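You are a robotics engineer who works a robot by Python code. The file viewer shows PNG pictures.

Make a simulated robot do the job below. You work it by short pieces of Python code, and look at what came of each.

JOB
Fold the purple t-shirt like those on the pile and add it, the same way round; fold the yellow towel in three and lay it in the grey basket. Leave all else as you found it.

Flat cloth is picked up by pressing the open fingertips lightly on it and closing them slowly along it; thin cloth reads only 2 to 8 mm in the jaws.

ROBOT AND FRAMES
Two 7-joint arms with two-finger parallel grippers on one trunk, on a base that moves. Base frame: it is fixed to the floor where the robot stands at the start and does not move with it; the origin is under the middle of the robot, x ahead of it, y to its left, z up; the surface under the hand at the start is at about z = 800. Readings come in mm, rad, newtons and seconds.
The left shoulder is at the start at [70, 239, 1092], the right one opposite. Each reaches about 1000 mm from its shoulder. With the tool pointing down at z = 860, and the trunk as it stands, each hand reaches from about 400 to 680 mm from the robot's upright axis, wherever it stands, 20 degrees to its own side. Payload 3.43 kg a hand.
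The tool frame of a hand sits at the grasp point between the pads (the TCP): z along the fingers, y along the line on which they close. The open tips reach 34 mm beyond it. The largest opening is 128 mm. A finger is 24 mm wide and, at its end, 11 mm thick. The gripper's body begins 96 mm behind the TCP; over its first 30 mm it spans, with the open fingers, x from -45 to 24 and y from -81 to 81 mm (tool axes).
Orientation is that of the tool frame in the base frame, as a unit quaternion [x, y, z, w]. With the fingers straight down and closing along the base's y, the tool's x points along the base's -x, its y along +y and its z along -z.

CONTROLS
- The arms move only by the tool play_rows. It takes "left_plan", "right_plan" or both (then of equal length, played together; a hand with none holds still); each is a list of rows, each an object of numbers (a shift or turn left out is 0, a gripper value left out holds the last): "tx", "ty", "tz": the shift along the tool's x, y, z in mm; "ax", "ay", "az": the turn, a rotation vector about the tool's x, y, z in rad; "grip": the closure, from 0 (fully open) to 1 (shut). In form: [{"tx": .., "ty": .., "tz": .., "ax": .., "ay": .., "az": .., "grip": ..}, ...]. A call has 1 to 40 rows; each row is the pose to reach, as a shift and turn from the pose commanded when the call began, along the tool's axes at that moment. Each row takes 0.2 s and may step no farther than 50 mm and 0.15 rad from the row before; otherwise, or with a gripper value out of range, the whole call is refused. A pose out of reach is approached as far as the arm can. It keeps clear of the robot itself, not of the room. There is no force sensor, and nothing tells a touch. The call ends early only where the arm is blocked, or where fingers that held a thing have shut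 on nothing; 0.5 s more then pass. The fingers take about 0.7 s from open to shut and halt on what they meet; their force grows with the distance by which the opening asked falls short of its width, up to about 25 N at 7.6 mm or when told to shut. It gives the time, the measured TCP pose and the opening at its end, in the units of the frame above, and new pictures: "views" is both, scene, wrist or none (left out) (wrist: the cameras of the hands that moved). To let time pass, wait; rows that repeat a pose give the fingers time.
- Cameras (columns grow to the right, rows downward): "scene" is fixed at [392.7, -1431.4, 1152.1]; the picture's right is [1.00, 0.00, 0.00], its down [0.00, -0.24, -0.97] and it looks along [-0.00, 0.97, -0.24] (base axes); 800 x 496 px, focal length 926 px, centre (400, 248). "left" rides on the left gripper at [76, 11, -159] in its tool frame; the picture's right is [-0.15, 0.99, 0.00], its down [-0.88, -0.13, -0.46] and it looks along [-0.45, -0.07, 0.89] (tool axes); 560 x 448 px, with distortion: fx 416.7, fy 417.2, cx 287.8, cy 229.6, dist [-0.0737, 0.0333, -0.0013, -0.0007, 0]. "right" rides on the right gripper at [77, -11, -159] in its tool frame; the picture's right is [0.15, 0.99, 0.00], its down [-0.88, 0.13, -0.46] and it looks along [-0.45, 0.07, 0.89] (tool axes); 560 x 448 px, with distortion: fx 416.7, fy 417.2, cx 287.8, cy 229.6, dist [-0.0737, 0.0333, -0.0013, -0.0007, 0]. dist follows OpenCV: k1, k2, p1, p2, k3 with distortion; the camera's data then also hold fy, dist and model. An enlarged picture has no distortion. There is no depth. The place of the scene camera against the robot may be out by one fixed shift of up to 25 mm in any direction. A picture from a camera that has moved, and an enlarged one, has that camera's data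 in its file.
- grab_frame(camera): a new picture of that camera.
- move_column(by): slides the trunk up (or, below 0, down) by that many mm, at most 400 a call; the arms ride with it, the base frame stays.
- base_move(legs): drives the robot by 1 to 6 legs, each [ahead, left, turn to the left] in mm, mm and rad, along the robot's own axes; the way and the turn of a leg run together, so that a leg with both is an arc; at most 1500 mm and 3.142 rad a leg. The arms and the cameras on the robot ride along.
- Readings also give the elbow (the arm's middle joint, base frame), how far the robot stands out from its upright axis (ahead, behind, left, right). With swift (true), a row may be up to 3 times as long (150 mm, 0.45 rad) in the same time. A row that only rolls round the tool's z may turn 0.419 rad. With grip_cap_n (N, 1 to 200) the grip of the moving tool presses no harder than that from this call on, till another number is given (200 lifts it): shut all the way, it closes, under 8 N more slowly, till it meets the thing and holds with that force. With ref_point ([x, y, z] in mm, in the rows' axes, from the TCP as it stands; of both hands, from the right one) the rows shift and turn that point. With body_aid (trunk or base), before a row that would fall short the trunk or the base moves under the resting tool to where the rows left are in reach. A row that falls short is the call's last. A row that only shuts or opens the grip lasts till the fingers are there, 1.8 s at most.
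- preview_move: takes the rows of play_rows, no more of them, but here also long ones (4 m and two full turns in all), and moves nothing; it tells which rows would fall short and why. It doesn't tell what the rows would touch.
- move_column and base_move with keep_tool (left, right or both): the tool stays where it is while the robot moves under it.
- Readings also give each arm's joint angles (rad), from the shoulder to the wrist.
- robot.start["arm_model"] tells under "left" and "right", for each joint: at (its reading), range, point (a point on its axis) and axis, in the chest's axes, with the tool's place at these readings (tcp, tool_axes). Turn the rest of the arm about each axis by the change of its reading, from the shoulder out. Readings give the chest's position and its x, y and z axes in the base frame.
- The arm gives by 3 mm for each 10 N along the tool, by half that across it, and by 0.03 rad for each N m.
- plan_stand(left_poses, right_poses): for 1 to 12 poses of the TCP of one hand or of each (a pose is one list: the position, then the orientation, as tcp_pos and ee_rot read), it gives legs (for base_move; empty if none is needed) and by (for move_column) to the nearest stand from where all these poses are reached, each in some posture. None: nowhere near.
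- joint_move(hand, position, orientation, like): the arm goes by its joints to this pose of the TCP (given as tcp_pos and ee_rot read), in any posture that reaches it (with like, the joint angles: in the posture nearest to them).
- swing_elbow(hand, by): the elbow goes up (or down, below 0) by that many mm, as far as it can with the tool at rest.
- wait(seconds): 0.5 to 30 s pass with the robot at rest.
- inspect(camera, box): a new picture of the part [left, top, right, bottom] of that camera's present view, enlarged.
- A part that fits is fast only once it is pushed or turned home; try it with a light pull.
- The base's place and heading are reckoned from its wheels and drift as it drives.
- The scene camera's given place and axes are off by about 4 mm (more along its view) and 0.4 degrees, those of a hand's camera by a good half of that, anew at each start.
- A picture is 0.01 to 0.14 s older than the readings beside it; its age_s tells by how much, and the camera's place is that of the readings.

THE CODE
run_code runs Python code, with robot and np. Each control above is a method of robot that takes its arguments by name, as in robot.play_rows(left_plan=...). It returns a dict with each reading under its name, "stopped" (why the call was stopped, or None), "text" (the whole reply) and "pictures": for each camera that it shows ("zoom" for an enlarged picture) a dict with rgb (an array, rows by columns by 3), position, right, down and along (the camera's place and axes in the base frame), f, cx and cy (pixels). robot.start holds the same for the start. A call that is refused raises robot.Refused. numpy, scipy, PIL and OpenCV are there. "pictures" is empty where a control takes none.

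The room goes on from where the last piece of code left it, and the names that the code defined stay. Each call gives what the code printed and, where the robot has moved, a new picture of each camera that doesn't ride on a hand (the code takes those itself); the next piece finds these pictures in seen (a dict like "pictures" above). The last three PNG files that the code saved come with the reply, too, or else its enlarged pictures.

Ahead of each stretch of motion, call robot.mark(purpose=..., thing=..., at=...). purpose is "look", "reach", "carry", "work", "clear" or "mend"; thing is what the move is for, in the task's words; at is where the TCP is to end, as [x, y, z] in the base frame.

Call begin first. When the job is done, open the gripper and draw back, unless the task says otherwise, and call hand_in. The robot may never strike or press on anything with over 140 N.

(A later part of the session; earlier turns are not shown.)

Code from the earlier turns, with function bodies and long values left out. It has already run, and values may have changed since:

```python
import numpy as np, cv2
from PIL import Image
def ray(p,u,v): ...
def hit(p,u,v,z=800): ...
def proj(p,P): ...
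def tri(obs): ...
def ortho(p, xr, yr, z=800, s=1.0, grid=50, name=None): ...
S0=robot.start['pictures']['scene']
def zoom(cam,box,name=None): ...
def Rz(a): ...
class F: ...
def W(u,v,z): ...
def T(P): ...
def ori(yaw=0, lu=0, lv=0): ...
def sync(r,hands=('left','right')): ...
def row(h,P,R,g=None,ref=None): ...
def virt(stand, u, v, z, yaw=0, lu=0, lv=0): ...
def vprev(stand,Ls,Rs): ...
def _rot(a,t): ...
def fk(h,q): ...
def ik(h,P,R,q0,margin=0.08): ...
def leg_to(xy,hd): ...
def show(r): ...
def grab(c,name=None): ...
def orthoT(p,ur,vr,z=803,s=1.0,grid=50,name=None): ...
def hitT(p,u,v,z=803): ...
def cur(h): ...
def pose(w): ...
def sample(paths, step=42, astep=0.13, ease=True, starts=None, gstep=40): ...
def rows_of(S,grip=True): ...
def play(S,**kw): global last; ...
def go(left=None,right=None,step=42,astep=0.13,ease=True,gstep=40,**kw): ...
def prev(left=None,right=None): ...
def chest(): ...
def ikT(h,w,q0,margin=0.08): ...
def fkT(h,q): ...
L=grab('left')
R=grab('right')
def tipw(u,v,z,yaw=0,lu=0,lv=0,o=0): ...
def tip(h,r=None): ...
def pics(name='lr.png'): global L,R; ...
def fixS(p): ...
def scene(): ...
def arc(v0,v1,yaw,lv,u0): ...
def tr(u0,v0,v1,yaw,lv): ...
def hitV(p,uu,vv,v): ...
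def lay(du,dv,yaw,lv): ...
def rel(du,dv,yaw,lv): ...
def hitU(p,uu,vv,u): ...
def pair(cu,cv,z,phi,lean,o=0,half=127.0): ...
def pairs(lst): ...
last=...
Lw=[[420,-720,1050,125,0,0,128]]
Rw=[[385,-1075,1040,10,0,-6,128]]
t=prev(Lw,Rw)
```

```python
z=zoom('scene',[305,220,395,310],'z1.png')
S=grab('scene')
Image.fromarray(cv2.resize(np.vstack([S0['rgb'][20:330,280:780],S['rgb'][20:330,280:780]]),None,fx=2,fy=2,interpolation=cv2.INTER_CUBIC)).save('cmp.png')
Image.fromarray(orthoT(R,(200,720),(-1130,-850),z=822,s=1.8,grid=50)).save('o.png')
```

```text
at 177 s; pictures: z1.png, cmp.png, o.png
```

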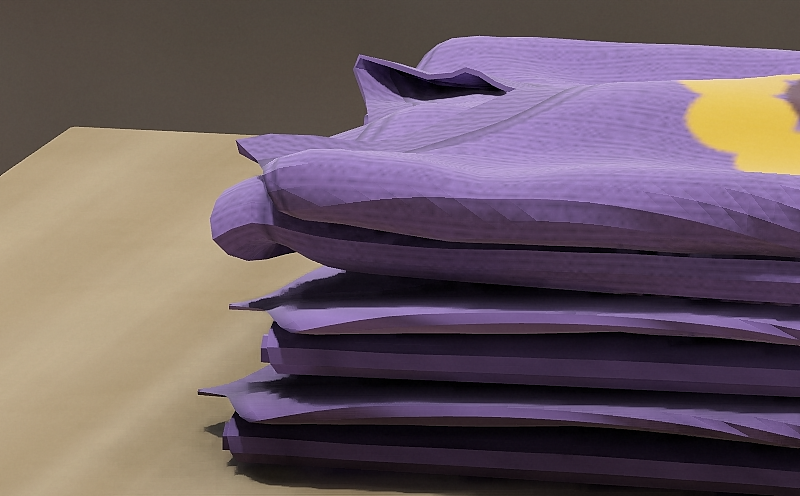

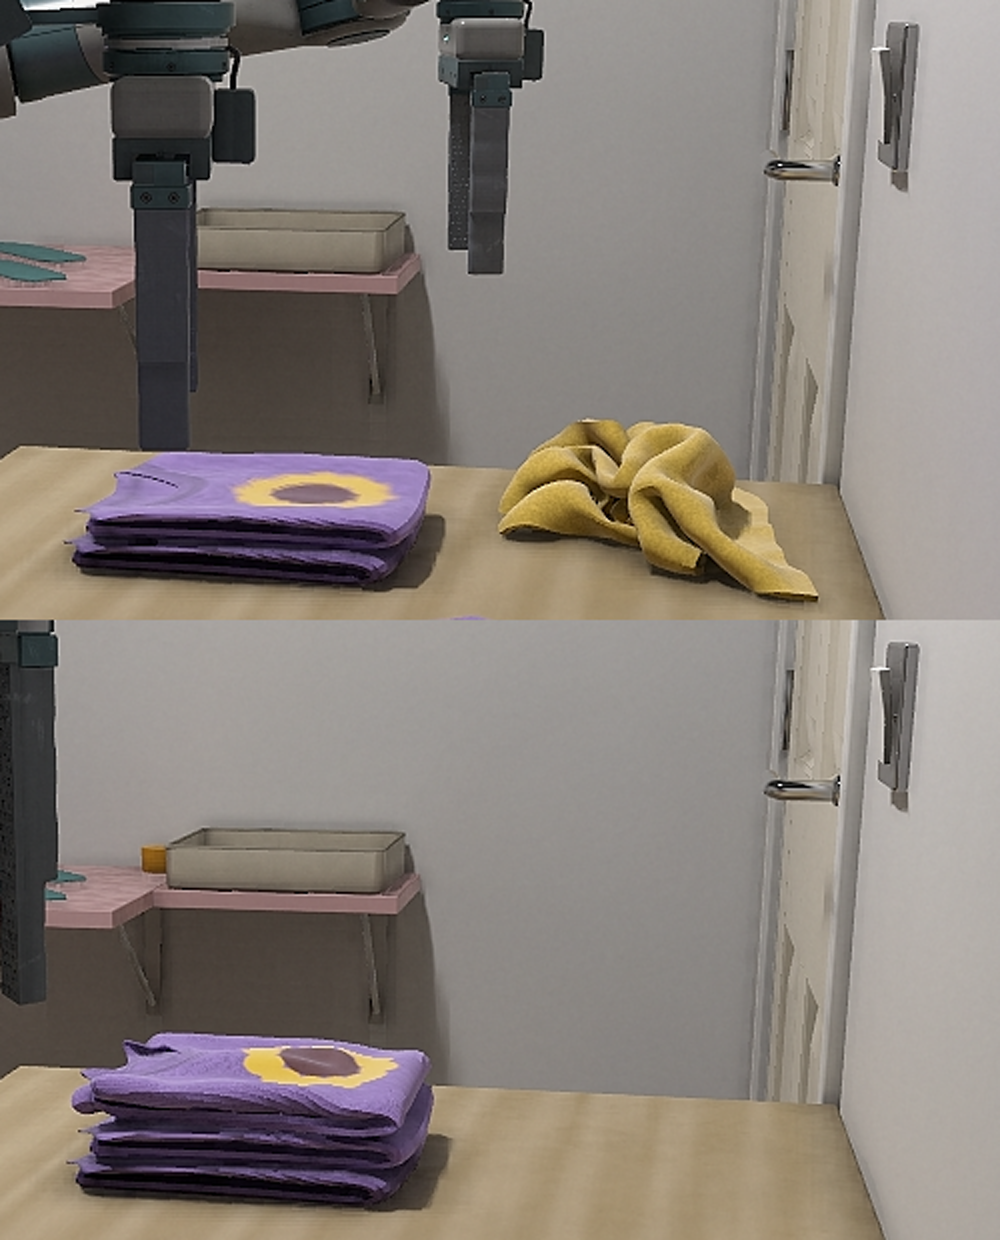

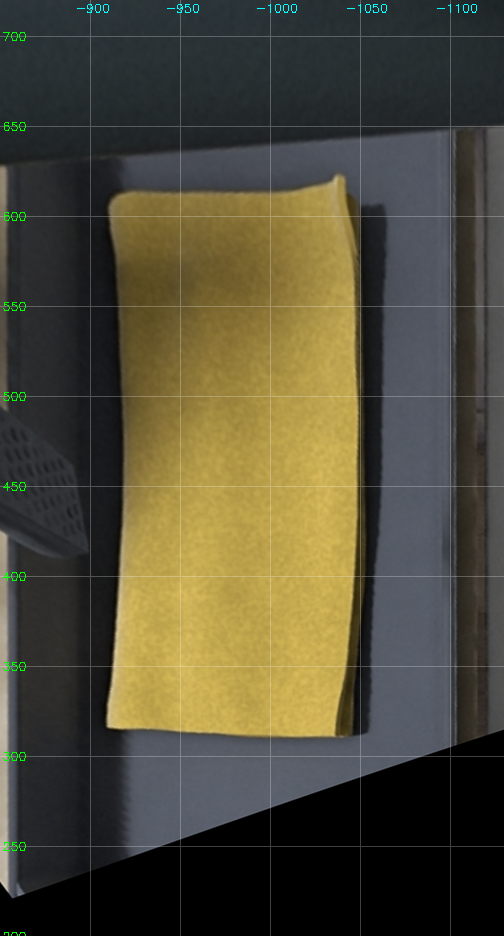

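Request:
hand_in()

```text
Handed in.
```

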